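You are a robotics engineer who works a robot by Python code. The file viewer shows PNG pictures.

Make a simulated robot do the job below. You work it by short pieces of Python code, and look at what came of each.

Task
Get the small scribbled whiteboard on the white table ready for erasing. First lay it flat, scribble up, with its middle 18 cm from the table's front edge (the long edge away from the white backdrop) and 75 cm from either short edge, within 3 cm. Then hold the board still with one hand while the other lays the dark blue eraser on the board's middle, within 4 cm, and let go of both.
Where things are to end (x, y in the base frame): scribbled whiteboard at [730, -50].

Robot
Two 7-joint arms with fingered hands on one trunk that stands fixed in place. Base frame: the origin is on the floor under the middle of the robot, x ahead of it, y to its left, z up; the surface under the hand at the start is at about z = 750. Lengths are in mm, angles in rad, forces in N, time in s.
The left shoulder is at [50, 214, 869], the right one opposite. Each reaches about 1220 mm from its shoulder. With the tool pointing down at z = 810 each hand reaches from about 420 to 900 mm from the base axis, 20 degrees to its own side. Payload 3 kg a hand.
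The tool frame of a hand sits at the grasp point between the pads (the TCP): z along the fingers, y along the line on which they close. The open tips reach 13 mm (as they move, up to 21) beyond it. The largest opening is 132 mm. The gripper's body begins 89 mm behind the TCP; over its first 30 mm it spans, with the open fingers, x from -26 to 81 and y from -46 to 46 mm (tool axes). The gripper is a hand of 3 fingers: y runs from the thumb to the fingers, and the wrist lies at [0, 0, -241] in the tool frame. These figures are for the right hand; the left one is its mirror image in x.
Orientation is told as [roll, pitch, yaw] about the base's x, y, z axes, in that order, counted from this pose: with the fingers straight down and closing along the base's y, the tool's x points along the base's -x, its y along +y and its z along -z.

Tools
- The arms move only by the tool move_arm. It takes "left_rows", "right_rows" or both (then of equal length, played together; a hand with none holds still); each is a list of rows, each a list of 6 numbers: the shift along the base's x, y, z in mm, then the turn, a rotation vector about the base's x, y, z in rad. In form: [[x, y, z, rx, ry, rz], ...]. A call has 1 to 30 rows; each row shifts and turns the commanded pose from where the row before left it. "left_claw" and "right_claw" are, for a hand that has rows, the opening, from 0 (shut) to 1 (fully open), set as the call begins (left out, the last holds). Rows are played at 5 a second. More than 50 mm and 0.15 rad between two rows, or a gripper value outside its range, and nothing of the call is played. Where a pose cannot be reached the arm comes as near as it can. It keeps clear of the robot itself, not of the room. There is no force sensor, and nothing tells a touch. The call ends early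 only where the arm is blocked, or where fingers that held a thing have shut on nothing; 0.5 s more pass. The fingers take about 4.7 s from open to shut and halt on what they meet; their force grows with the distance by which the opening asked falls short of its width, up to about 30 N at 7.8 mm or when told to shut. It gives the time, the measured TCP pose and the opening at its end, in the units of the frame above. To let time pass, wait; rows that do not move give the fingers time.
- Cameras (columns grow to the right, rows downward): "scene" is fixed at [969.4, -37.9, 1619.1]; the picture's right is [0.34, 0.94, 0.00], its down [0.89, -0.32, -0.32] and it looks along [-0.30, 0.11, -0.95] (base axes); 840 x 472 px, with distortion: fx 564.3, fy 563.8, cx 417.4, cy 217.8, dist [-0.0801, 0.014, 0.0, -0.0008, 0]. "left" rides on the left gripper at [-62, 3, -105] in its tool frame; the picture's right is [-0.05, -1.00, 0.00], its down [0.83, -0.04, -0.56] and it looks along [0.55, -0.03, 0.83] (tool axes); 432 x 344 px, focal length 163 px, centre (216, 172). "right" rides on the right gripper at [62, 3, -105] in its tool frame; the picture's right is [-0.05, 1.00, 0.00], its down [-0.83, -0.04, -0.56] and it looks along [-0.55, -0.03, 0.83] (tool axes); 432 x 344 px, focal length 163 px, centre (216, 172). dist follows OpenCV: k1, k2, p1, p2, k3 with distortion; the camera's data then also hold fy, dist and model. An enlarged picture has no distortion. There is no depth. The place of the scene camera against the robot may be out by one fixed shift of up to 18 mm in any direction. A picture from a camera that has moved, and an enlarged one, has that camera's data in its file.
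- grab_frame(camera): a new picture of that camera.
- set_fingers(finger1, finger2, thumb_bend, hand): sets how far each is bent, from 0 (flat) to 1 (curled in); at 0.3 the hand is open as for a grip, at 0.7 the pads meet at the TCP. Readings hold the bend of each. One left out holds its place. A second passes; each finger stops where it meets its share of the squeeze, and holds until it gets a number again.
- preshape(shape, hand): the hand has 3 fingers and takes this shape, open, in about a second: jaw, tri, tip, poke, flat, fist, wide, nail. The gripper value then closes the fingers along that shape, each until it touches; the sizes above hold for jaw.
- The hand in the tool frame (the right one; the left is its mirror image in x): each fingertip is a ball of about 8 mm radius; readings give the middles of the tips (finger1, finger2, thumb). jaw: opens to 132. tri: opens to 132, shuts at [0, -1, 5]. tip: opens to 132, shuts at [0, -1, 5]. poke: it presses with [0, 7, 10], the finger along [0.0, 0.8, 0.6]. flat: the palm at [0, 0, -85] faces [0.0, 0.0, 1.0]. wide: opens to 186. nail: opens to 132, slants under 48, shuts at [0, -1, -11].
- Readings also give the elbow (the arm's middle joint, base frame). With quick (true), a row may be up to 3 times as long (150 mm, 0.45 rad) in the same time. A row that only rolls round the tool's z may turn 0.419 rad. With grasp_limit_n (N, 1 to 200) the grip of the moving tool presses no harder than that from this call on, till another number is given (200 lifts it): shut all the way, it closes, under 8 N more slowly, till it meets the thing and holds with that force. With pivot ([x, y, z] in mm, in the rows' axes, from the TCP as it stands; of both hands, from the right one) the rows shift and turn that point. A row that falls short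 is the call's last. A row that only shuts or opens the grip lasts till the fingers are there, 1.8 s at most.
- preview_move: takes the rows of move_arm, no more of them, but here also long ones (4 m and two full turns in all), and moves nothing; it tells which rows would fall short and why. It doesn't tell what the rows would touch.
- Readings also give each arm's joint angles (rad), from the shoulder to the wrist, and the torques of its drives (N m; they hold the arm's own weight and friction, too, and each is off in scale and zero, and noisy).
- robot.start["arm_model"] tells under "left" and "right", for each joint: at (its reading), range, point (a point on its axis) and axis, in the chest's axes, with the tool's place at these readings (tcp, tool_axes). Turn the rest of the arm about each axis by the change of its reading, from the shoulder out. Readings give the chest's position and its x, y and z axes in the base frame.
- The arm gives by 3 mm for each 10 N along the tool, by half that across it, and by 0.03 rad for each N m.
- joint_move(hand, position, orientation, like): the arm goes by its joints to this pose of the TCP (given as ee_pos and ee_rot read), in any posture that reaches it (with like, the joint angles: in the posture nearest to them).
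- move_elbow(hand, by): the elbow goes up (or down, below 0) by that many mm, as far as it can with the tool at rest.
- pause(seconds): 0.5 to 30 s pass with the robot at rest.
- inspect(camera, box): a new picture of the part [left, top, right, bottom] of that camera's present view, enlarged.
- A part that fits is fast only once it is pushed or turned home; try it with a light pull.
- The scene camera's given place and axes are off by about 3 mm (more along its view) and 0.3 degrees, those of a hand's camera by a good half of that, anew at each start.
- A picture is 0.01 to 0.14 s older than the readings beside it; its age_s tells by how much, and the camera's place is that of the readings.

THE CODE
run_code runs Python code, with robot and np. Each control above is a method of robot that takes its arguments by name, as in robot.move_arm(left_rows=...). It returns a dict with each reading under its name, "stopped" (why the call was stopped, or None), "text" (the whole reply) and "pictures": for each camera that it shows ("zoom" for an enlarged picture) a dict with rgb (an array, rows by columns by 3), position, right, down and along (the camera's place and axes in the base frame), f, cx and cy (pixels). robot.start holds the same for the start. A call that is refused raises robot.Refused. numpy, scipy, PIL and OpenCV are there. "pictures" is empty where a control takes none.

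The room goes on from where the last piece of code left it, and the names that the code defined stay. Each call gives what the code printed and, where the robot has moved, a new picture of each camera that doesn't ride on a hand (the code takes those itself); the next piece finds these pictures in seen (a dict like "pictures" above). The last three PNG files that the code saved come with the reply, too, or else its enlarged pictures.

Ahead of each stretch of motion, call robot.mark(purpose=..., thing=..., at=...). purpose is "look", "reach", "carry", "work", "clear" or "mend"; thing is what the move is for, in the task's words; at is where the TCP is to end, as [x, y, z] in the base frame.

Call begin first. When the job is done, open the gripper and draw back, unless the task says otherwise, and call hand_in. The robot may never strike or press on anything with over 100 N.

Request:
begin()

```text
The code runs in /workdir/runs/start0.
t: 0.0
left_ee_pos: [582.5, 239.4, 1001.6]
left_ee_rot: [0.001, 0.0, 0.079]
left_grip_width: 131.7
left_shape: jaw
left_bend: [0.3, 0.3, 0.3]
left_fingertips: [[-11.6, 74.4, 5.2], [12.5, 73.7, 4.5], [-0.3, -74.8, 3.8]]
left_joint angles: [0.038, 0.129, 0.01, 0.374, -0.019, 0.421, 1.611]
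left_joint torques: [0.59, -14.4, -2.58, -3.44, 0.08, 0.1, -0.11]
left_elbow: [363.7, 230.2, 1402.0]
right_ee_pos: [696.8, -201.0, 1006.3]
right_ee_rot: [0.0, 0.001, 0.079]
right_grip_width: 131.9
right_shape: jaw
right_bend: [0.3, 0.3, 0.3]
right_fingertips: [[12.2, 73.5, 4.7], [-12.0, 74.3, 6.0], [-0.8, -74.5, 4.3]]
right_joint angles: [0.138, 0.236, -0.108, 0.218, 0.164, 0.517, -1.649]
right_joint torques: [-0.58, -13.09, 3.27, -5.13, 0.08, 0.04, -0.08]
right_elbow: [454.1, -202.6, 1355.4]
chest position: [-0.5, -0.3, 953.4]
chest axes: [[1.0, 0.0, 0.0], [0.0, 1.0, 0.0], [0.0, 0.0, 1.0]]
at 0 s; pictures: scene
```

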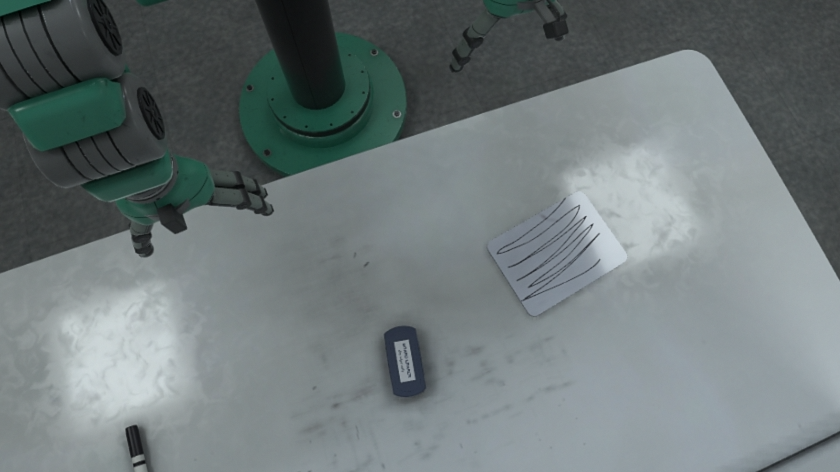

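```python
import cv2, json
from PIL import Image
print(robot.start.keys())
S=robot.start['pictures']['scene']
print({k:v for k,v in S.items() if k!='rgb'})
print(robot.start['arm_model'])
z1=robot.inspect(camera='scene', box=[470,170,650,335])
print({k:v for k,v in z1['pictures']['zoom'].items() if k!='rgb'}, z1['pictures']['zoom']['rgb'].shape)
z2=robot.inspect(camera='scene', box=[350,310,460,415])
print({k:v for k,v in z2['pictures']['zoom'].items() if k!='rgb'})
```

```text
dict_keys(['stopped', 'text', 't', 'left_ee_pos', 'left_ee_rot', 'left_grip_width', 'left_shape', 'left_bend', 'left_fingertips', 'left_joint angles', 'left_joint torques', 'left_elbow', 'right_ee_pos', 'right_ee_rot', 'right_grip_width', 'right_shape', 'right_bend', 'right_fingertips', 'right_joint angles', 'right_joint torques', 'right_elbow', 'chest position', 'chest axes', 'pictures', 'arm_model'])
{'position': array([ 969.4,  -37.9, 1619.1]), 'right': array([0.3393, 0.9407, 0.    ]), 'down': array([ 0.8923, -0.3219, -0.3165]), 'along': array([-0.2977,  0.1074, -0.9486]), 'f': 564.3, 'cx': 417.4, 'cy': 217.8, 'fy': 563.8, 'dist': array([-0.0801,  0.014 ,  0.    , -0.0008,  0.    ]), 'model': 'radial', 'age_s': 0.103}
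{'left': {'at': [0.03787, 0.12933, 0.00977, 0.37263, -0.01902, 0.42115, 1.61059], 'range': [[-2.46091, 2.46091], [-0.41888, 0.64577], [-0.62832, 0.62832], [-0.29671, 0.64577], [-2.86234, 2.86234], [-0.68068, 0.68068], [-3.00197, 3.00197]], 'point': [[50.0, 213.7, -85.0], [79.1, 214.9, 148.4], [136.3, 217.8, 288.6], [361.1, 230.9, 450.7], [433.2, 233.7, 427.7], [582.9, 239.7, 288.3], [582.9, 239.7, 228.3]], 'axis': [[0.0, 0.0, 1.0], [-0.1138, 2.9978, 0.0], [-1.8502, -0.0702, 0.7562], [-0.1811, 3.9952, -0.0722], [-0.9523, -0.0377, 0.3029], [-0.1186, 2.9977, 0.0002], [0.0004, 0.0, 1.0]], 'slides': [False, False, False, False, False, False, False], 'tcp': [582.8, 239.7, 46.9], 'tool_axes': [[-0.9969, -0.0792, 0.0004], [-0.0792, 0.9969, 0.0001], [-0.0004, 0.0, -1.0]]}, 'right': {'at': [0.13718, 0.2351, -0.10838, 0.21834, 0.16458, 0.51714, -1.64881], 'range': [[-2.46091, 2.46091], [-0.41888, 0.64577], [-0.62832, 0.62832], [-0.29671, 0.64577], [-2.86234, 2.86234], [-0.68068, 0.68068], [-3.00197, 3.00197]], 'point': [[50.0, -213.8, -85.0], [101.5, -220.9, 141.2], [199.6, -226.1, 256.3], [453.8, -200.8, 402.0], [529.5, -200.7, 400.5], [697.5, -200.5, 294.7], [697.5, -200.5, 234.7]], 'axis': [[0.0, 0.0, -1.0], [0.4105, 2.9718, 0.0], [1.5087, -0.2084, -1.2963], [-0.0179, 3.9459, -0.6552], [0.9998, 0.0013, -0.0195], [-0.0039, 3.0, -0.0001], [0.0, 0.0, -1.0]], 'slides': [False, False, False, False, False, False, False], 'tcp': [697.5, -200.5, 53.3], 'tool_axes': [[-0.9969, -0.0792, 0.0], [-0.0792, 0.9969, 0.0], [0.0, 0.0, -1.0]]}}
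{'position': array([ 969.4,  -37.9, 1619.1]), 'right': array([0.3393, 0.9407, 0.    ]), 'down': array([ 0.8923, -0.3219, -0.3165]), 'along': array([-0.2977,  0.1074, -0.9486]), 'f': 1594.4, 'cx': 10.8, 'cy': 137.0, 'age_s': 0.103} (475, 840, 3)
{'position': array([ 969.4,  -37.9, 1619.1]), 'right': array([0.3393, 0.9407, 0.    ]), 'down': array([ 0.8923, -0.3219, -0.3165]), 'along': array([-0.2977,  0.1074, -0.9486]), 'f': 2501.6, 'cx': 475.4, 'cy': -410.0, 'age_s': 0.103}
at 0 s; pictures: 002_zoom.png, 003_zoom.png
```

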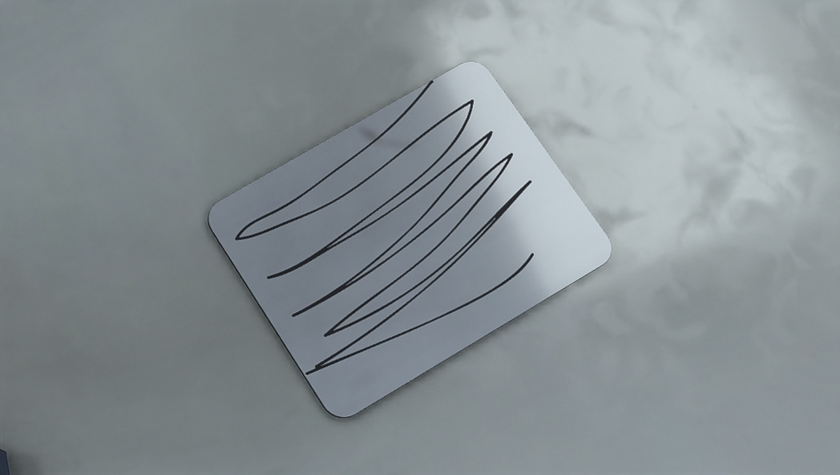

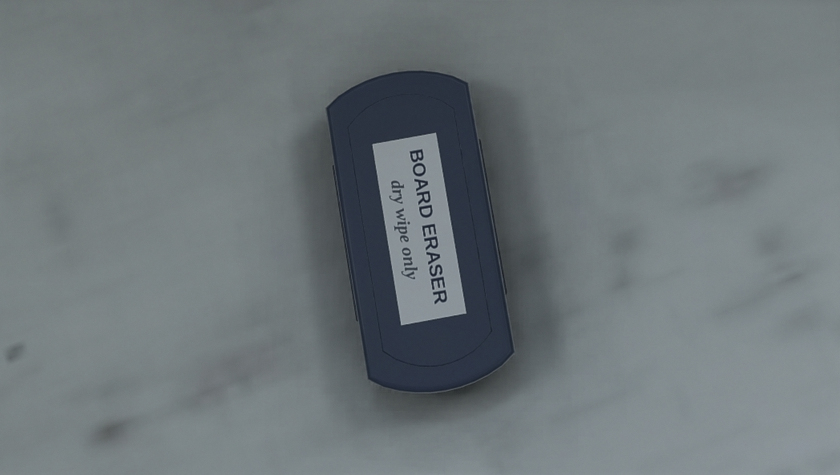

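```python
def ray(P,u,v):
    if 'dist' in P and P['dist'] is not None:
        K=np.array([[P['f'],0,P['cx']],[0,P.get('fy',P['f']),P['cy']],[0,0,1]])
        x,y=cv2.undistortPoints(np.array([[[u,v]]],float),K,np.array(P['dist'],float))[0,0]
    else:
        x,y=(u-P['cx'])/P['f'],(v-P['cy'])/P['f']
    d=x*np.array(P['right'])+y*np.array(P['down'])+np.array(P['along'])
    return np.array(P['position'],float),d/np.linalg.norm(d)
def onz(P,u,v,z=750):
    o,d=ray(P,u,v); return o+d*(z-o[2])/d[2]
def proj(P,p):
    q=np.array(p,float)-P['position']
    c=np.array([q@P['right'],q@P['down'],q@P['along']])
    if 'dist' in P and P['dist'] is not None:
        K=np.array([[P['f'],0,P['cx']],[0,P.get('fy',P['f']),P['cy']],[0,0,1]])
        return cv2.projectPoints(c[None],np.zeros(3),np.zeros(3),K,np.array(P['dist'],float))[0][0,0]
    return np.array([P['cx']+P['f']*c[0]/c[2],P['cy']+P['f']*c[1]/c[2]])
np.set_printoptions(precision=1,suppress=True)
Z1=z1['pictures']['zoom'];Z2=z2['pictures']['zoom']
for uv in [(202,211),(479,54),(618,257),(336,425)]: print('board',onz(Z1,*uv,755))
for uv in [(327,107),(468,83),(514,352),(369,379),(405,71),(433,393)]: print('eraser',onz(Z2,*uv,780))
for uv in [(0,273),(275,181),(400,141),(680,51),(715,66),(839,280),(760,468),(839,432),(131,428),(140,470)]: print('table',uv,onz(S,*uv,750))
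print(proj(S,[730,-50,750]))
for c in ['left','right']:
    r=robot.grab_frame(camera=c); P=r['pictures'][c]
    print({k:v for k,v in P.items() if k!='rgb'})
    globals()['P0'+c]=P
    Image.fromarray(P['rgb']).resize((1296,1032),Image.LANCZOS).save(c+'0.png')
```

```text
board [776.  146.2 755. ]
board [742.7 333.3 755. ]
board [879.4 354.4 755. ]
board [911.6 169.3 755. ]
eraser [859.  -50.3 780. ]
eraser [867.4  -3.7 780. ]
eraser [952.8 -18.7 780. ]
eraser [944.8 -65.2 780. ]
eraser [856.6 -22.1 780. ]
eraser [955.8 -47.4 780. ]
table (0, 273) [ 554.5 -615.1  750. ]
table (275, 181) [ 555.1 -140.9  750. ]
table (400, 141) [556.7  79.5 750. ]
table (680, 51) [555.1 629.1 750. ]
table (715, 66) [605.2 676.6 750. ]
table (839, 280) [1032.4  674.3  750. ]
table (760, 468) [1233.6  403.5  750. ]
table (839, 432) [1236.  546.  750.]
table (131, 428) [ 862.2 -450.8  750. ]
table (140, 470) [ 924.1 -450.5  750. ]
[359.  258.9]
{'position': array([ 645.1,  247.9, 1105. ]), 'right': array([ 0.1, -1. ,  0. ]), 'down': array([-0.8, -0.1,  0.6]), 'along': array([-0.5, -0.1, -0.8]), 'f': 163.4, 'cx': 216.0, 'cy': 172.0, 'age_s': 0.028}
{'position': array([ 635.9, -202.6, 1111.9]), 'right': array([-0.,  1.,  0.]), 'down': array([0.8, 0. , 0.6]), 'along': array([ 0.6,  0. , -0.8]), 'f': 163.4, 'cx': 216.0, 'cy': 172.0, 'age_s': 0.038}
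at 0 s; pictures: left0.png, right0.png
```

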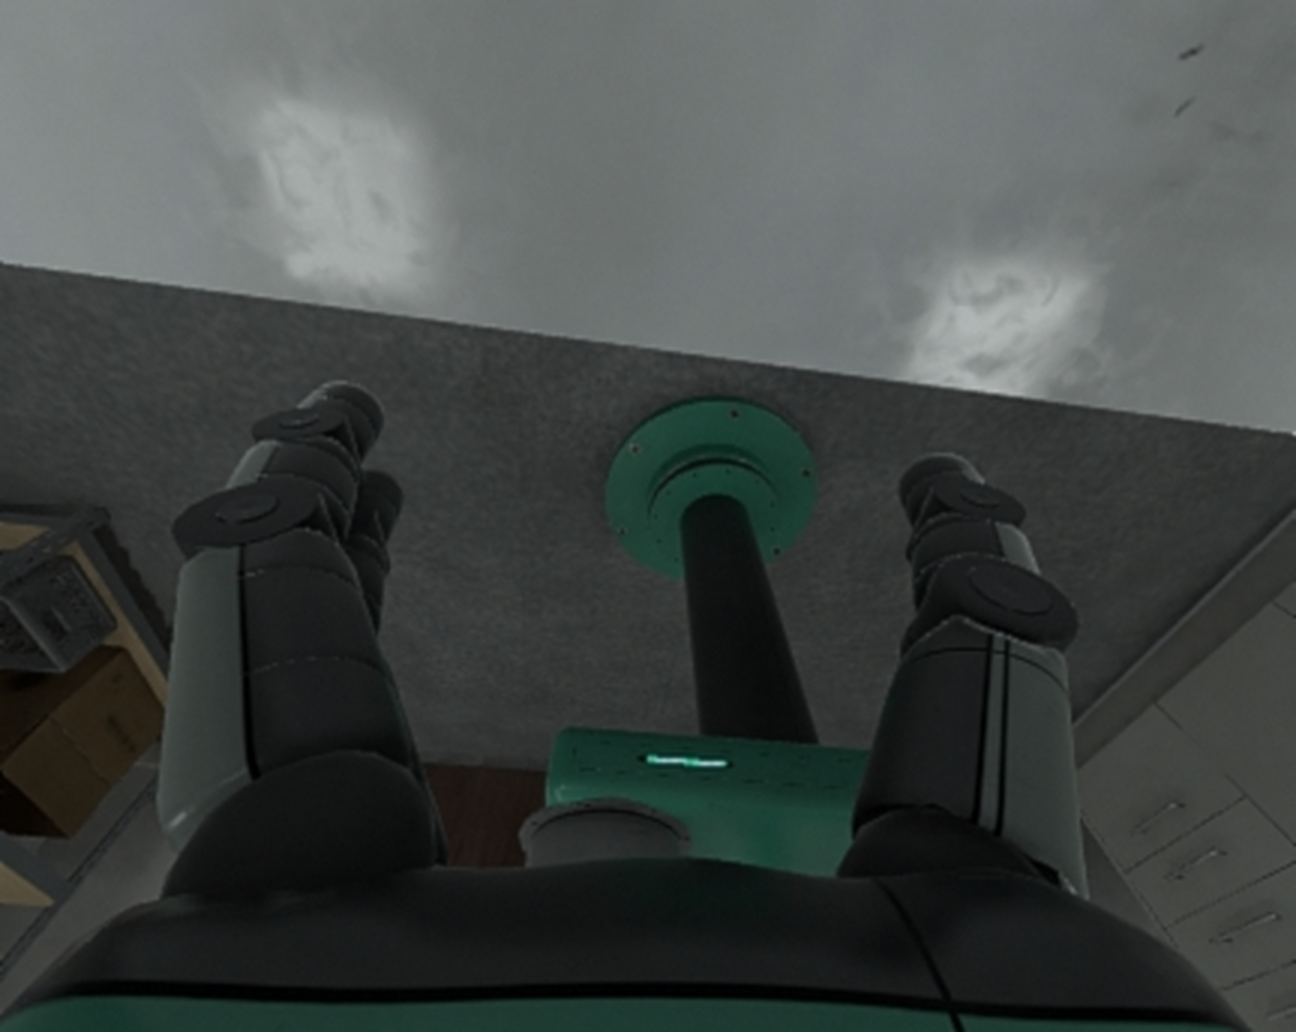

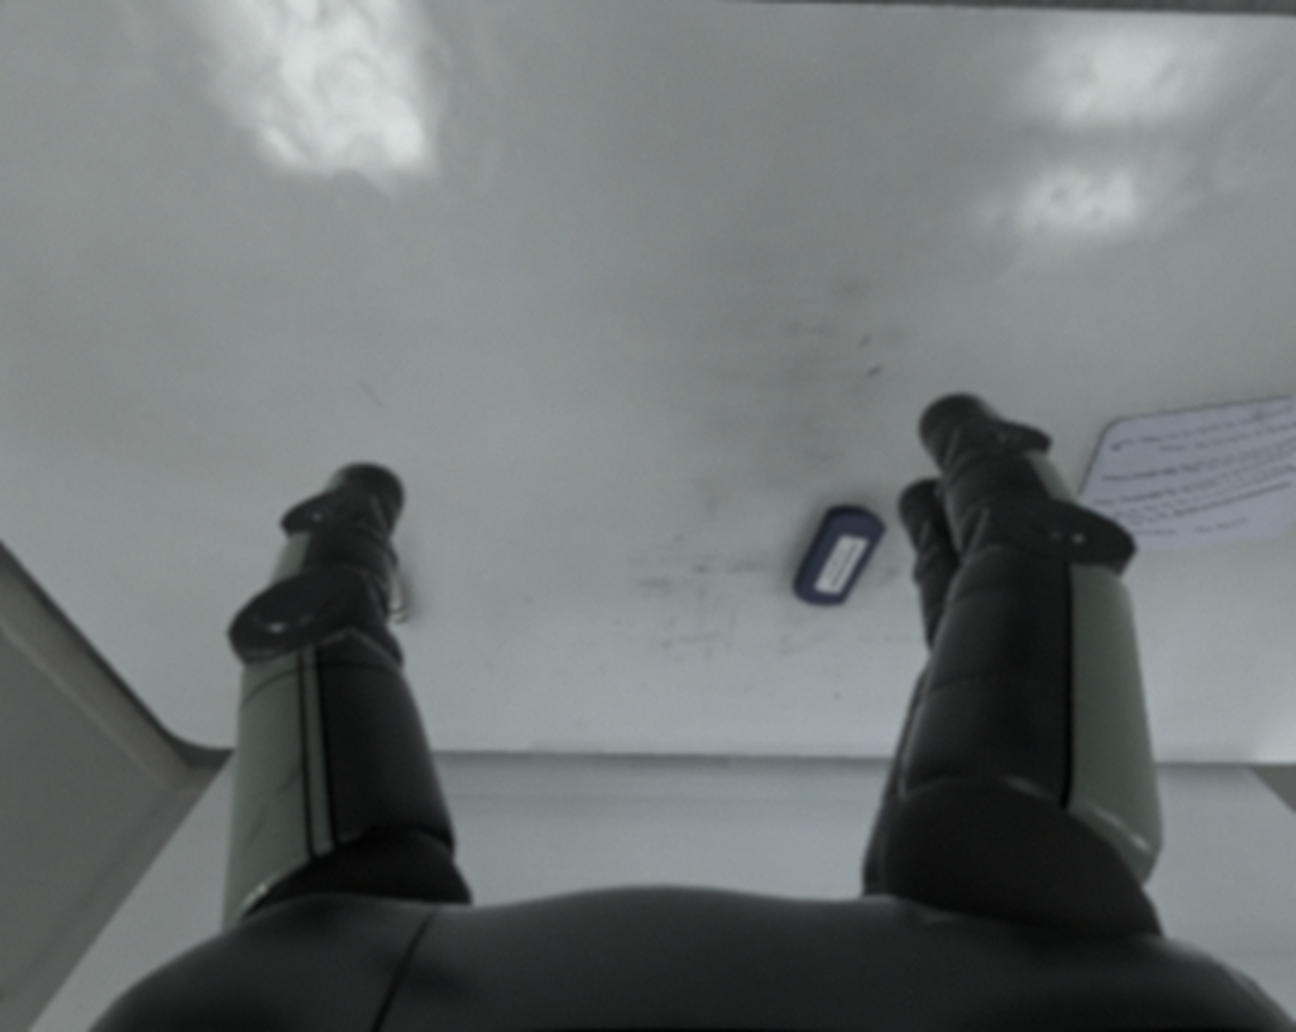

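```python
a=robot.inspect(camera='right', box=[250,160,310,210]); A=a['pictures']['zoom']
b=robot.inspect(camera='right', box=[350,120,432,190]); B=b['pictures']['zoom']
c=robot.inspect(camera='right', box=[260,90,320,140]); C=c['pictures']['zoom']
np.set_printoptions(precision=4,suppress=True)
for P in (A,B,C): print({k:v for k,v in P.items() if k!='rgb'},P['rgb'].shape)
```

```text
{'position': array([ 635.9, -202.6, 1111.9]), 'right': array([-0.0278,  0.9996,  0.0001]), 'down': array([0.8312, 0.0231, 0.5555]), 'along': array([ 0.5553,  0.0155, -0.8315]), 'f': 1124.4, 'cx': -224.3, 'cy': 82.6, 'age_s': 0.038} (344, 432, 3)
{'position': array([ 635.9, -202.6, 1111.9]), 'right': array([-0.0278,  0.9996,  0.0001]), 'down': array([0.8312, 0.0231, 0.5555]), 'along': array([ 0.5553,  0.0155, -0.8315]), 'f': 803.1, 'cx': -629.5, 'cy': 255.5, 'age_s': 0.038} (344, 432, 3)
{'position': array([ 635.9, -202.6, 1111.9]), 'right': array([-0.0278,  0.9996,  0.0001]), 'down': array([0.8312, 0.0231, 0.5555]), 'along': array([ 0.5553,  0.0155, -0.8315]), 'f': 1124.4, 'cx': -293.1, 'cy': 564.2, 'age_s': 0.038} (344, 432, 3)
at 0 s; pictures: 006_zoom.png, 007_zoom.png, 008_zoom.png
```

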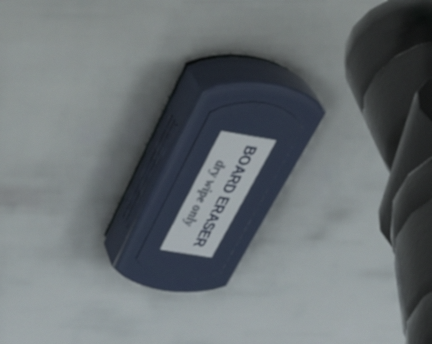

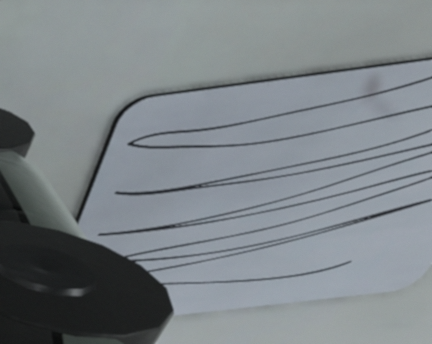

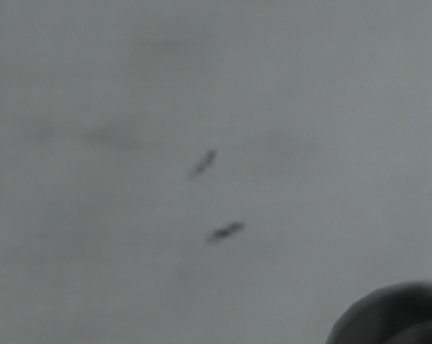

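```python
d=robot.inspect(camera='left', box=[365,0,425,50]); D=d['pictures']['zoom']
e=robot.inspect(camera='scene', box=[300,220,440,300]); E=e['pictures']['zoom']
f=robot.inspect(camera='scene', box=[100,140,300,270]); F=f['pictures']['zoom']
for P in (D,E,F): print({k:v for k,v in P.items() if k!='rgb'},P['rgb'].shape)
```

```text
{'position': array([ 645.1,  247.9, 1105. ]), 'right': array([ 0.132 , -0.9913,  0.0012]), 'down': array([-0.825 , -0.1092,  0.5544]), 'along': array([-0.5495, -0.0741, -0.8322]), 'f': 1124.4, 'cx': -1015.5, 'cy': 1183.4, 'age_s': 0.028} (344, 432, 3)
{'position': array([ 969.4,  -37.9, 1619.1]), 'right': array([0.3393, 0.9407, 0.    ]), 'down': array([ 0.8923, -0.3219, -0.3165]), 'along': array([-0.2977,  0.1074, -0.9486]), 'f': 3327.8, 'cx': 701.0, 'cy': -13.2, 'age_s': 0.103} (475, 840, 3)
{'position': array([ 969.4,  -37.9, 1619.1]), 'right': array([0.3393, 0.9407, 0.    ]), 'down': array([ 0.8923, -0.3219, -0.3165]), 'along': array([-0.2977,  0.1074, -0.9486]), 'f': 2005.4, 'cx': 1207.6, 'cy': 283.9, 'age_s': 0.103} (475, 840, 3)
at 0 s; pictures: 009_zoom.png, 010_zoom.png, 011_zoom.png
```

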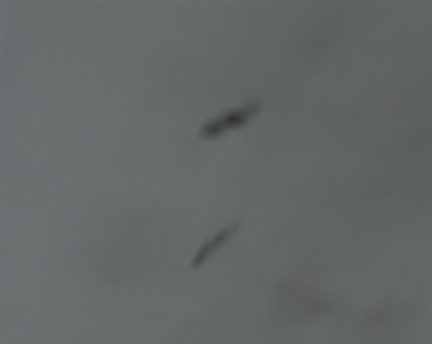

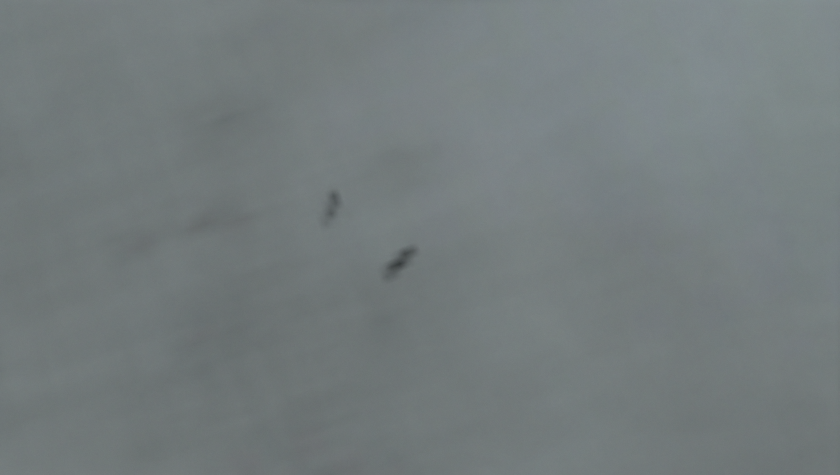

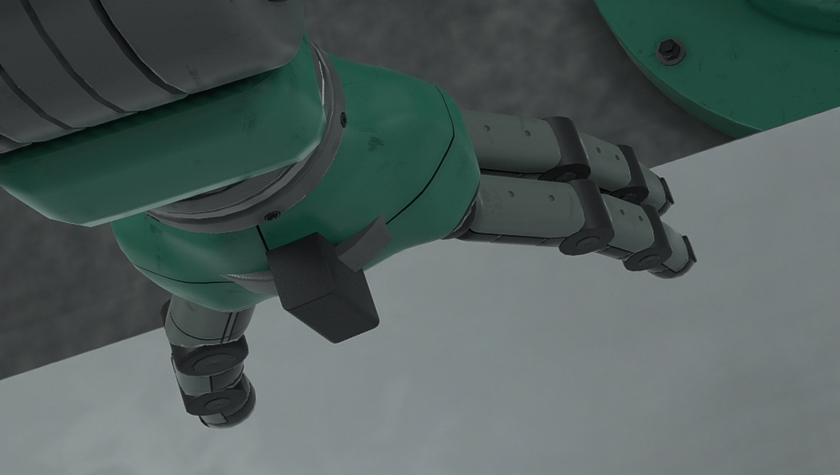

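```python
np.set_printoptions(precision=1,suppress=True)
def tri(*rs):
    M=np.zeros((3,3));b=np.zeros(3)
    for o,d in rs:
        N=np.eye(3)-np.outer(d,d);M+=N;b+=N@o
    p=np.linalg.solve(M,b)
    return p,[round(float(np.linalg.norm(np.cross(p-o,d))),1) for o,d in rs]
print('m1 hands',tri(ray(C,226,232),ray(D,231,120)), onz(C,226,232),onz(D,231,120),onz(E,400,262))
print('m2 hands',tri(ray(C,203,164),ray(D,215,245)), onz(C,203,164),onz(D,215,245),onz(E,331,208))
# board
for r_,s_ in [((129,144),(236,238)),((116,192),(268,277)),((99,234),(293,315)),((351,261),(532,254))]:
    print('board',tri(ray(B,*r_),ray(Z1,*s_)),onz(B,*r_,753),onz(Z1,*s_,753))
for r_,s_ in [((221,131),(372,144)),((276,140),(436,133)),((208,257),(466,313)),((160,249),(401,325))]:
    print('label',tri(ray(A,*r_),ray(Z2,*s_)),onz(A,*r_,778),onz(Z2,*s_,778))
for uv in [(0,262),(700,356),(1290,433)]: print('edge L',onz(P0left,uv[0]/3-.33,uv[1]/3-.33))
for uv in [(1290,16),(900,5),(3,545),(160,722),(500,751),(1200,763)]: print('edge R',onz(P0right,uv[0]/3-.33,uv[1]/3-.33))
from scipy.spatial.transform import Rotation as Rot
R0=np.diag([-1.,1,-1])
def Rof(rpy): return Rot.from_euler('xyz',rpy).as_matrix()@R0
st=robot.start
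for t in st['right_fingertips']:
    p=np.array(st['right_ee_pos'])+Rof(st['right_ee_rot'])@np.array(t); print(p,proj(F,p))
print(proj(F,P0right['position']),proj(F,[759,-196,1112]))
```

```text
m1 hands (array([743.7, -31.9, 750.5]), [0.0, 0.0]) [743.8 -31.7 750. ] [743.9 -32.3 750. ] [742.4 -41.7 750. ]
m2 hands (array([722.8, -45. , 750.1]), [0.0, 0.0]) [722.8 -45.  750. ] [722.9 -45.1 750. ] [721.9 -54.6 750. ]
board (array([796. , 158.4, 765.6]), [3.9, 3.9]) [799.3 175.2 753. ] [796.6 158.7 753. ]
board (array([822.2, 166.9, 765. ]), [4.1, 4.1]) [826.1 183.5 753. ] [823.4 166.9 753. ]
board (array([846.5, 171.5, 764.9]), [4.1, 4.1]) [851.3 188.3 753. ] [847.9 171.6 753. ]
board (array([858.9, 308.8, 766.2]), [4.9, 4.9]) [864.5 333.5 753. ] [861.3 310.8 753. ]
label (array([874. , -37.4, 782.7]), [3.3, 3.3]) [875.7 -32.1 778. ] [875.2 -40.2 778. ]
label (array([877.6, -16.4, 782.6]), [3.4, 3.4]) [879.3 -10.7 778. ] [879.  -19.1 778. ]
label (array([935. , -26.7, 782.4]), [2.8, 2.8]) [937.6 -21.9 778. ] [936.2 -29.1 778. ]
label (array([931.2, -47.1, 782.8]), [3.3, 3.3]) [933.9 -41.9 778. ] [932.6 -50.1 778. ]
edge L [551.7 657.6 750. ]
edge L [552.4 198.4 750. ]
edge L [ 554.8 -270.5  750. ]
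edge R [550.4 133.4 750. ]
edge R [552.  -73.6 750. ]
edge R [ 925.2 -791.   750. ]
edge R [1197.9 -789.6  750. ]
edge R [1249.7 -379.8  750. ]
edge R [1252.3  551.   750. ]
[ 678.8 -128.7 1001.6] [650.6 179.1]
[ 702.9 -126.  1000.3] [678.6 242.4]
[ 703.5 -275.2 1002. ] [223.9 391.9]
[252.2 -15.6] [369.5 373.9]
at 0 s; pictures: none, as the robot has not moved
```

```python
from scipy.optimize import least_squares
def corr(P,x):
    Q=dict(P);R=Rot.from_rotvec(x[3:6]).as_matrix()
    Q['position']=np.array(P['position'])+x[:3]
    for k in('right','down','along'):Q[k]=R@np.array(P[k])
    return Q
def res(x):
    r=[]
    Ec=corr(E,x);Zc=corr(Z1,x);Sc=corr(S,x);Z2c=corr(Z2,x)
    r+=list((onz(Ec,400,262)-[743.8,-32,750])[:2]);r+=list((onz(Ec,331,208)-[722.8,-45,750])[:2])
    for r_,s_ in [((129,144),(236,238)),((116,192),(268,277)),((99,234),(293,315)),((351,261),(532,254))]:
        r+=list((onz(B,*r_,x[6])-onz(Zc,*s_,x[6]))[:2]/2)
    for r_,s_ in [((221,131),(372,144)),((276,140),(436,133)),((208,257),(466,313)),((160,249),(401,325))]:
        r+=list((onz(A,*r_,x[7])-onz(Z2c,*s_,x[7]))[:2]/1.5)
    for uv in [(0,273),(275,181),(400,141),(680,51)]: r.append((onz(Sc,*uv)[0]-550)/3)
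    for uv in [(715,66),(839,280)]: r.append((onz(Sc,*uv)[1]-700)/3)
    r+=list(x[:3]/12)+list(x[3:6]/0.005)
    return np.array(r)
sol=least_squares(res,[0,0,0,0,0,0,753,778]);X=sol.x
print(X[:3],X[3:6]*1000,X[6:],res(X))
g=robot.inspect(camera='right', box=[362,130,402,162]); G=g['pictures']['zoom']
print({k:v for k,v in G.items() if k!='rgb'})
Image.fromarray(G['rgb']).resize((1296,1032),Image.LANCZOS).save('g.png')
Image.fromarray(A['rgb']).resize((1296,1032),Image.LANCZOS).point(lambda v:min(255,v*1.8)).save('a.png')
h=robot.inspect(camera='scene', box=[470,235,560,320]); H=h['pictures']['zoom']
Image.fromarray(H['rgb']).resize((1680,950),Image.LANCZOS).save('h.png')
```

```text
[ 6.  10.4 19. ] [-0.1  0.4  2.2] [755.5 774.2] [-0.8 -0.  -0.7 -0.2 -0.2  0.1 -0.5 -0.  -0.5 -0.  -0.6  1.1  0.2  0.
 -0.  -0.   0.2 -0.8  0.1  0.1  0.7  0.6  1.   0.   0.6  0.1  0.5  0.9
  1.6 -0.   0.1  0.4]
{'position': array([ 635.9, -202.6, 1111.9]), 'right': array([-0.,  1.,  0.]), 'down': array([0.8, 0. , 0.6]), 'along': array([ 0.6,  0. , -0.8]), 'f': 1756.9, 'cx': -1568.5, 'cy': 451.5, 'age_s': 0.038}
at 0 s; pictures: g.png, a.png, h.png
```

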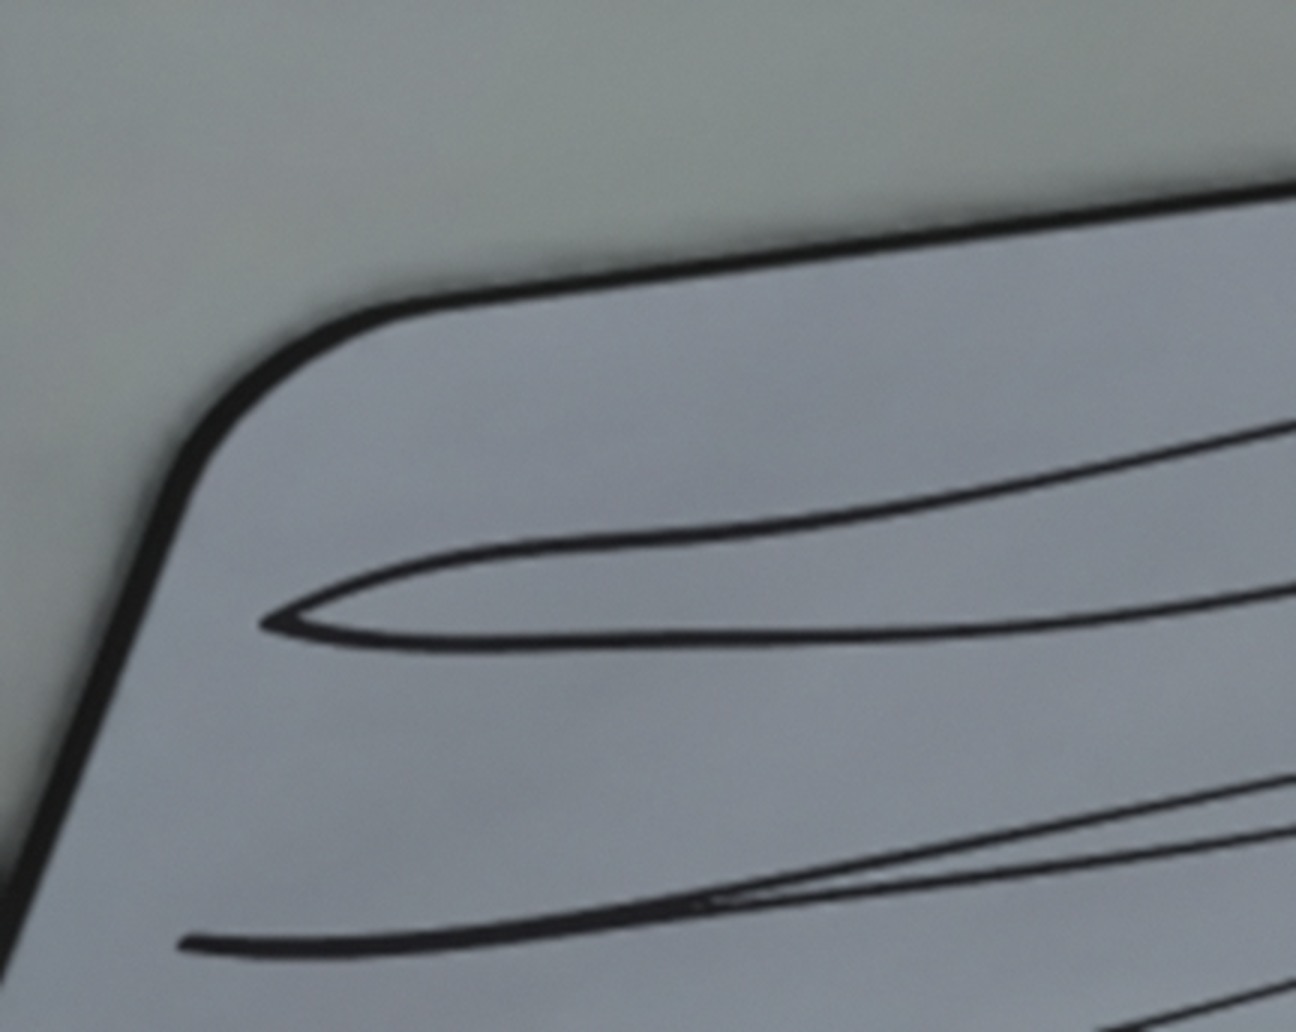

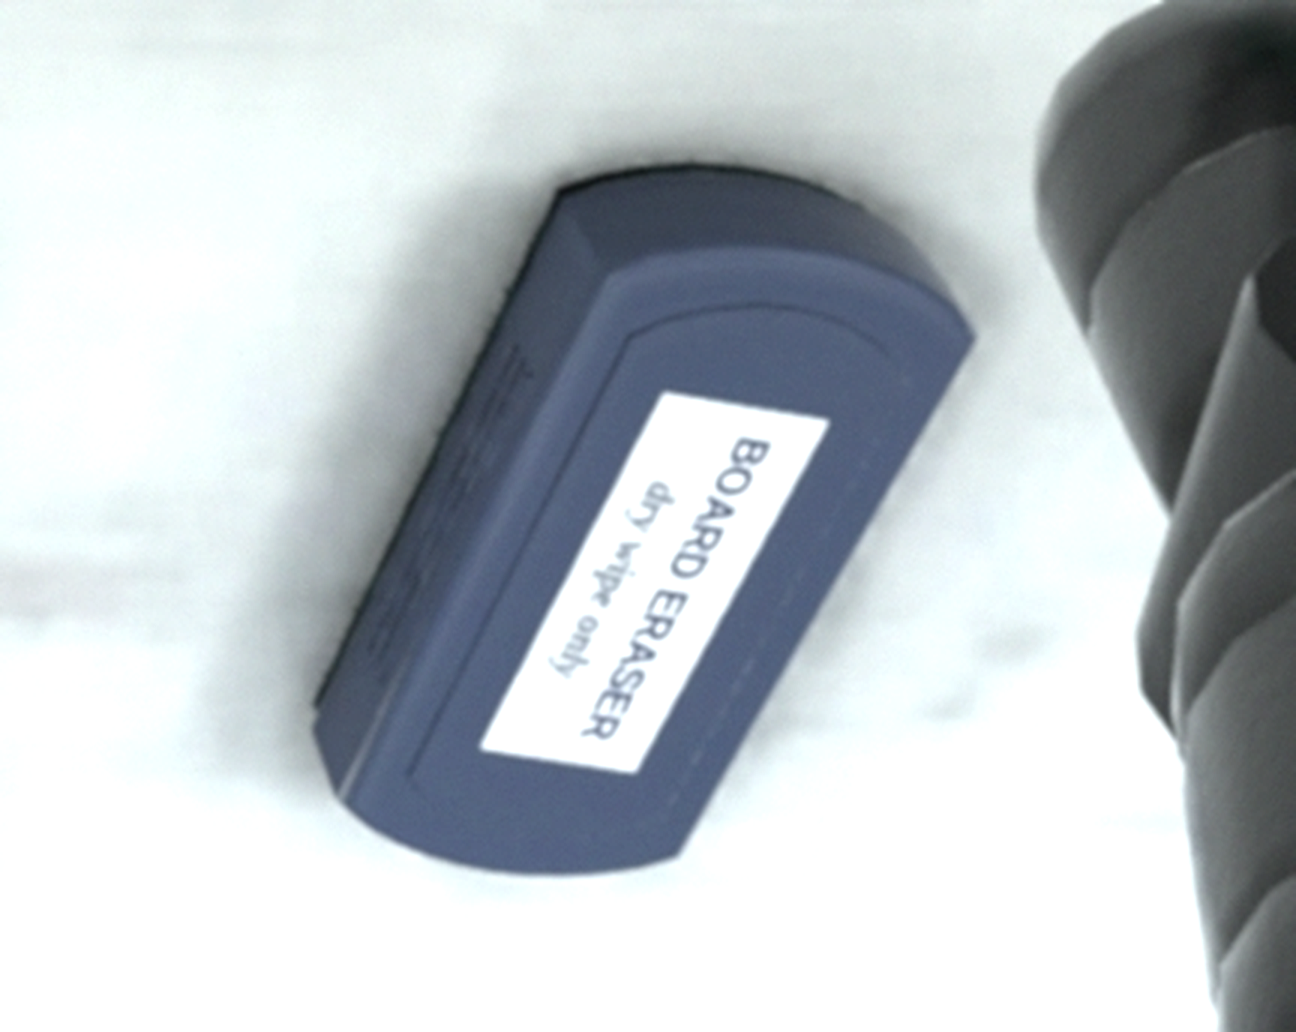

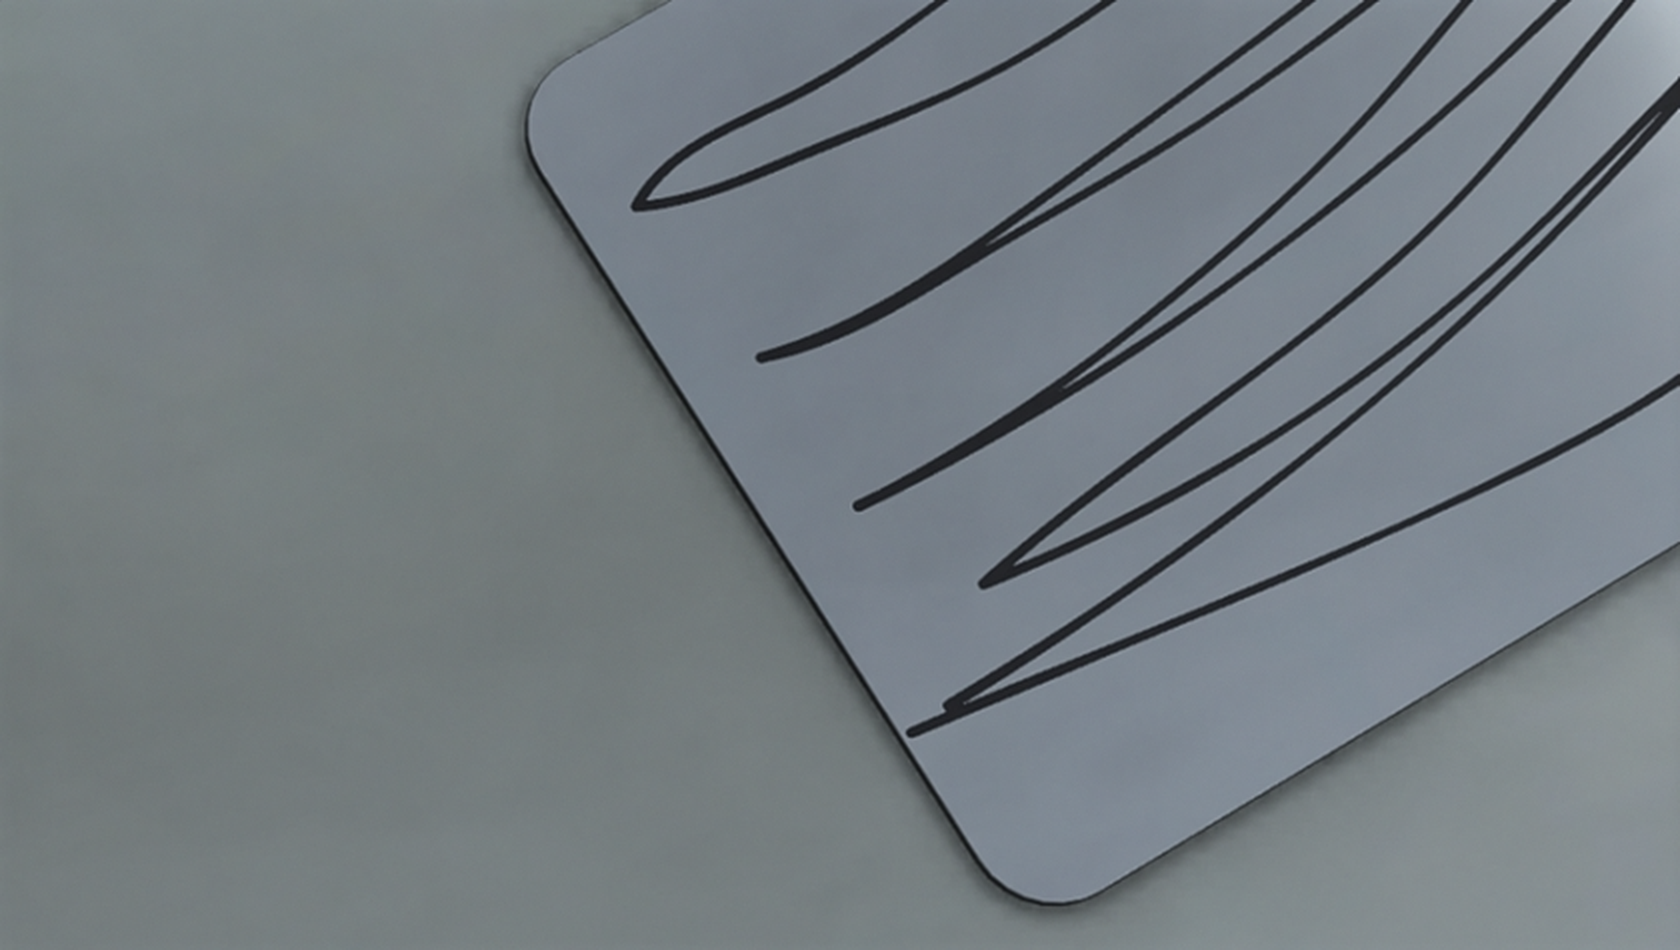

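```python
def s3(u,v): return ((u+.5)/3-.5,(v+.5)/3-.5)
def height(P,bot,top,z0=750):
    p=onz(P,*bot,z0);o,d=ray(P,*top);t=((p-o)[:2]@d[:2])/(d[:2]@d[:2]);return p,o+t*d
im=G['rgb'].astype(float).mean(2)
for v in (200,240,280):
    row=im[v,:90]; dark=np.where(row<72)[0]; print(v,dark.min(),dark.max())
    p=onz(G,dark.min()-.5,v,750)
    print(p,[onz(G,dark.max()+.5,v,z) for z in (752,753,754,755)])
print(height(A,s3(556,188),s3(608,277)),height(A,s3(556,188),s3(620,300)))
Z1c=corr(Z1,X);Z2c=corr(Z2,X)
def isect(a,b,c,d):
    l1=np.cross([*a,1],[*b,1]);l2=np.cross([*c,1],[*d,1]);p=np.cross(l1,l2);return p[:2]/p[2]
edges=[((220,202),(460,65)),((487,70),(608,241)),((603,264),(355,413)),((328,408),(211,227))]
bc=np.array([onz(Z1c,*isect(*edges[i-1],*edges[i]),753) for i in range(4)])
print(bc,bc.mean(0),[np.linalg.norm(bc[i]-bc[i-1]) for i in range(4)],np.arctan2(*(bc[3]-bc[0])[[1,0]]))
ec=np.array([onz(Z2c,*uv,773) for uv in [(327,107),(468,83),(514,352),(369,379)]])
print(ec,ec.mean(0),[np.linalg.norm(ec[i]-ec[i-1]) for i in range(4)],np.arctan2(*(ec[3]-ec[0])[[1,0]]))
```

```text
200 36 49
[799.2 164.8 750. ] [array([798.2, 165.9, 752. ]), array([797.7, 164.9, 753. ]), array([797.3, 163.9, 754. ]), array([796.8, 162.9, 755. ])]
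240 20 33
[809.2 166.5 750. ] [array([808.1, 167.7, 752. ]), array([807.7, 166.7, 753. ]), array([807.2, 165.6, 754. ]), array([806.7, 164.6, 755. ])]
280 2 18
[819.5 167.8 750. ] [array([818.4, 169.7, 752. ]), array([817.9, 168.7, 753. ]), array([817.4, 167.6, 754. ]), array([816.9, 166.6, 755. ])]
(array([863.9, -39.6, 750. ]), array([863.8, -39.4, 770.4])) (array([863.9, -39.6, 750. ]), array([863.9, -39.5, 775.2]))
[[777.2 160.1 753. ]
 [742.4 350.5 753. ]
 [880.8 374.5 753. ]
 [914.8 185.8 753. ]] [828.8 267.7 753. ] [np.float64(139.94445512309997), np.float64(193.5522136415977), np.float64(140.5454175402678), np.float64(191.67619943737375)] 0.18526439681613474
[[861.2 -40.6 773. ]
 [869.8   7.4 773. ]
 [957.9  -7.9 773. ]
 [949.8 -55.8 773. ]] [909.7 -24.2 773. ] [np.float64(89.83598335088504), np.float64(48.76154819814822), np.float64(89.3790738532218), np.float64(48.62584528614254)] -0.1703706294210621
at 0 s; pictures: none, as the robot has not moved
```

```python
cmd={h:[np.array(st[h+'_ee_pos'],float),Rof(st[h+'_ee_rot'])] for h in('left','right')}
def prof(n,ramp=2):
    w=np.ones(n)
    for i in range(min(ramp,n//2)): w[i]=w[-1-i]=(i+1)/(ramp+1)
    return np.cumsum(w)/w.sum()
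def bez(pts,t):
    pts=[np.array(p,float) for p in pts]
    while len(pts)>1: pts=[(1-t)*a+t*b for a,b in zip(pts,pts[1:])]
    return pts[0]
def path(p0,Ra,ctrl,Rb,n,ramp=2,rs=(0,1)):
    T=np.linspace(0,1,400);Pp=np.array([bez([p0]+list(ctrl),t) for t in T])
    L=np.r_[0,np.cumsum(np.linalg.norm(np.diff(Pp,axis=0),axis=1))];L/=max(L[-1],1e-9)
    rv=Rot.from_matrix(Rb@Ra.T).as_rotvec();out=[]
    for s in prof(n,ramp):
        k=np.clip((s-rs[0])/(rs[1]-rs[0]),0,1)
        out.append((np.array([np.interp(s,L,Pp[:,i]) for i in range(3)]),Rot.from_rotvec(rv*k).as_matrix()@Ra))
    return out
def torows(start,poses):
    p,R=start;rows=[]
    for q,Q in poses:
        rows.append([float(v) for v in np.r_[q-p,Rot.from_matrix(Q@R.T).as_rotvec()]]);p,R=q,Q
    return rows
def lim(rows):
    r=np.array(rows);return round(np.linalg.norm(r[:,:3],axis=1).max(),1),round(np.linalg.norm(r[:,3:],axis=1).max(),3)
def tips(r,h): return np.array(r[h+'_ee_pos'])+np.array(r[h+'_fingertips'])@Rof(r[h+'_ee_rot']).T
def show(r,h):
    print('t',r['t'],'stopped',r['stopped']);print(h,'cmd',cmd[h][0],'pos',r[h+'_ee_pos'],'rot',r[h+'_ee_rot'],'w',r[h+'_grip_width'])
    print(' tips tool',r[h+'_fingertips'],'\n tips base',tips(r,h).round(1).tolist());print(' q',r[h+'_joint angles'],'\n tau',r[h+'_joint torques'],'elbow',r[h+'_elbow'])
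def go(left=None,right=None,**kw):
    a={}
    if left: a['left_rows']=torows(cmd['left'],left)
    if right: a['right_rows']=torows(cmd['right'],right)
    r=robot.move_arm(**a,**kw)
    for h,ps in(('left',left),('right',right)):
        if ps: cmd[h]=[ps[-1][0].copy(),ps[-1][1].copy()];show(r,h)
    return r
RL1=Rof([0,0,-np.pi/2+0.18]);RL2=Rof([0,0,-np.pi/2])
p1=path(*cmd['left'],[(720,272,960),(823.4,297.2,880),(823.4,297.2,786)],RL1,13)
p2=path(p1[-1][0],RL1,[(823.4,297.2,772)],RL1,3)
p3=path(p2[-1][0],RL1,[(730,230,772),(730,-20,772)],RL2,22)
print(lim(torows(cmd['left'],p1)))
print(robot.preview_move(left_rows=torows(cmd['left'],p1+p2+p3[1::2]))['text'])
for pitch in (0,-0.2,-0.35):
    pr=path(*cmd['right'],[(850,-70,950),(910,-24,880),(910,-24,772)],Rof([0,pitch,-0.17]),12)
    print(pitch,robot.preview_move(right_rows=torows(cmd['right'],pr))['text'])
```

```text
(np.float64(31.8), np.float64(0.134))
every row is in reach
left fingertips at the last pose, as now bent (base frame): [[804.0, -32.0, 766.0], [804.0, -8.0, 766.0], [655.0, -20.0, 767.0]]
0 right hand would fall short: row 6, 7, 8, 9 (row 6: joint 6 at its end (1 is at the shoulder); short by 27.0 mm and 0.017 rad; no clear posture reaches the last pose from here; it does with the tool turned by [0.157, -0.209, 0.0] rad about the base axes)
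right fingertips at the last pose, as now bent (base frame): [[912.0, 51.0, 768.0], [935.0, 47.0, 768.0], [898.0, -97.0, 769.0]]
-0.2 right hand would fall short: row 7, 8, 9 (row 7: the arm can't take that pose from this posture; short by 8.0 mm and 0.0 rad; no clear posture reaches the last pose from here; it does with the tool turned by [0.244, -0.035, 0.052] rad about the base axes)
right fingertips at the last pose, as now bent (base frame): [[913.0, 51.0, 765.0], [936.0, 47.0, 770.0], [899.0, -98.0, 769.0]]
-0.35 every row is in reach
right fingertips at the last pose, as now bent (base frame): [[914.0, 51.0, 764.0], [936.0, 47.0, 772.0], [900.0, -98.0, 769.0]]
at 0 s; pictures: scene
```

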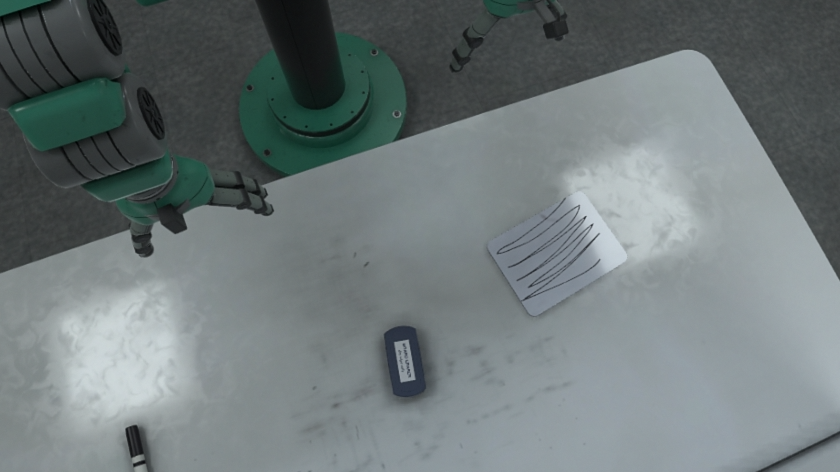

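```python
robot.mark(purpose='reach',thing='scribbled whiteboard',at=[823,297,772])
r=go(left=p1,left_claw=0.55)
rA=r
P=robot.grab_frame(camera='left')['pictures']['left'];PL1=P
Image.fromarray(P['rgb']).resize((1296,1032),Image.LANCZOS).save('l.png')
print([proj(P,b)*3+1 for b in bc])
```

```text
t 3.1 stopped None
left cmd [823.4 297.2 786. ] pos [824.5, 298.2, 785.4] rot [0.0, 0.002, -1.392] w 73.1
 tips tool [[-12.0, 44.7, 5.3], [12.0, 43.5, 4.6], [-0.4, -44.7, 5.8]] 
 tips base [[870.6, 294.4, 780.1], [865.2, 317.8, 780.8], [780.6, 289.9, 779.6]]
 q [0.045, 0.443, 0.044, 0.077, -0.021, 0.501, 0.051] 
 tau [1.01, -20.44, -2.42, -5.7, 0.01, 0.64, -0.05] elbow [585.4, 267.0, 1143.9]
[array([1119.9, -259.5]), array([826.8, 603.7]), array([456.4, 588. ]), array([ 252.1, -324.6])]
at 3 s; pictures: scene, l.png
```

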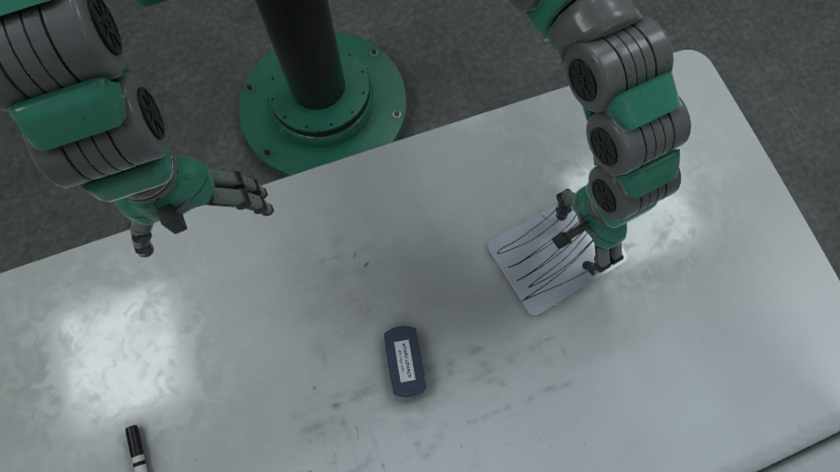

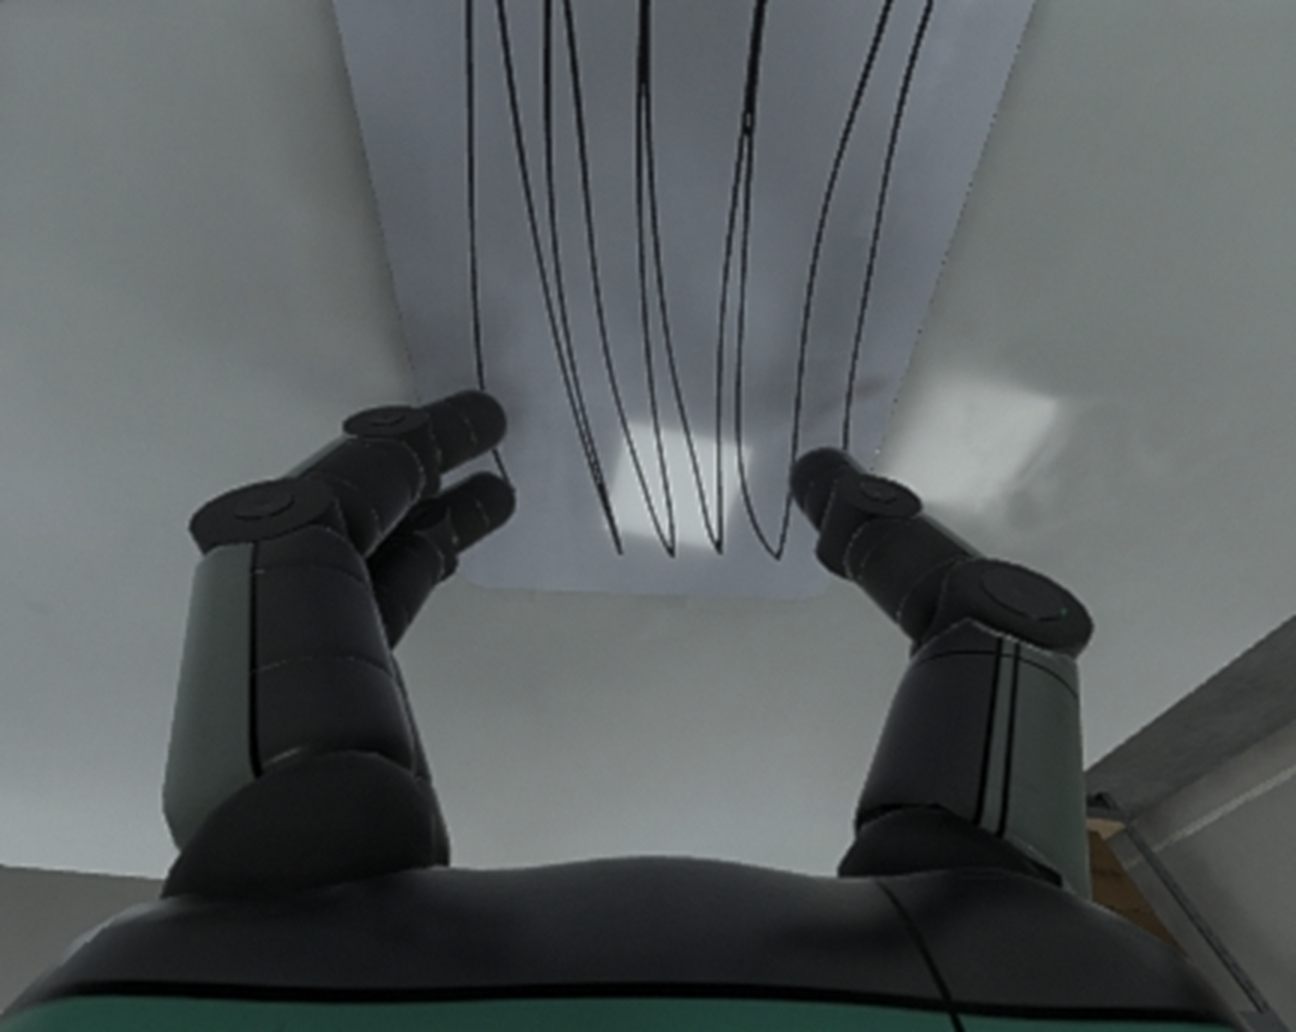

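```python
p=cmd['left'][0]
r=go(left=[(np.array([p[0],p[1],z]),RL1) for z in (777,770,766.5,764.6)])
rB=r
def fk(h,q):
    m=st['arm_model'][h];R=np.eye(3);t=np.zeros(3);ax=[];pt=[]
    for i in range(7):
        a=np.array(m['axis'][i]);p=np.array(m['point'][i])
        ax.append(R@a);pt.append(R@p+t)
        Ri=Rot.from_rotvec(a*(q[i]-m['at'][i])).as_matrix()
        t=t+R@(p-Ri@p);R=R@Ri
    tcp=R@np.array(m['tcp'])+t
    J=np.array([np.cross(a,tcp-p) for a,p in zip(ax,pt)])/1000
    return tcp+st['chest position'],J,np.array(pt)+st['chest position']
tc,J,_=fk('left',r['left_joint angles'])
dt=np.array(rB['left_joint torques'])-rA['left_joint torques']
print(tc,J.round(2).tolist(),dt.round(2).tolist(),np.linalg.lstsq(J,-dt,rcond=None)[0])
P=robot.grab_frame(camera='left')['pictures']['left'];PL2=P
Image.fromarray(P['rgb']).resize((1296,1032),Image.LANCZOS).save('l.png')
```

```text
t 4.4 stopped None
left cmd [823.4 297.2 764.6] pos [823.1, 296.5, 766.8] rot [0.004, 0.0, -1.391] w 72.2
 tips tool [[-12.2, 43.2, 5.0], [12.3, 43.5, 4.6], [0.3, -45.4, 4.3]] 
 tips base [[867.8, 292.2, 762.0], [863.7, 316.4, 762.4], [778.4, 288.7, 762.3]]
 q [0.044, 0.445, 0.044, 0.089, -0.021, 0.48, 0.052] 
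 tau [0.73, -5.84, -2.75, 7.76, 0.18, 0.94, -0.07] elbow [583.4, 267.3, 1133.9]
[735.3 286.1 689.2] [[-0.07, 0.69, 0.0], [-1.24, -0.05, -1.98], [-0.12, 0.78, -0.02], [-1.42, -0.21, -1.0], [0.04, -0.32, -0.0], [-0.72, -0.09, -0.01], [-0.0, -0.0, -0.0]] [-0.28, 14.6, -0.33, 13.46, 0.17, 0.3, -0.02] [3.8 1.1 5.6]
at 4 s; pictures: scene, l.png
```

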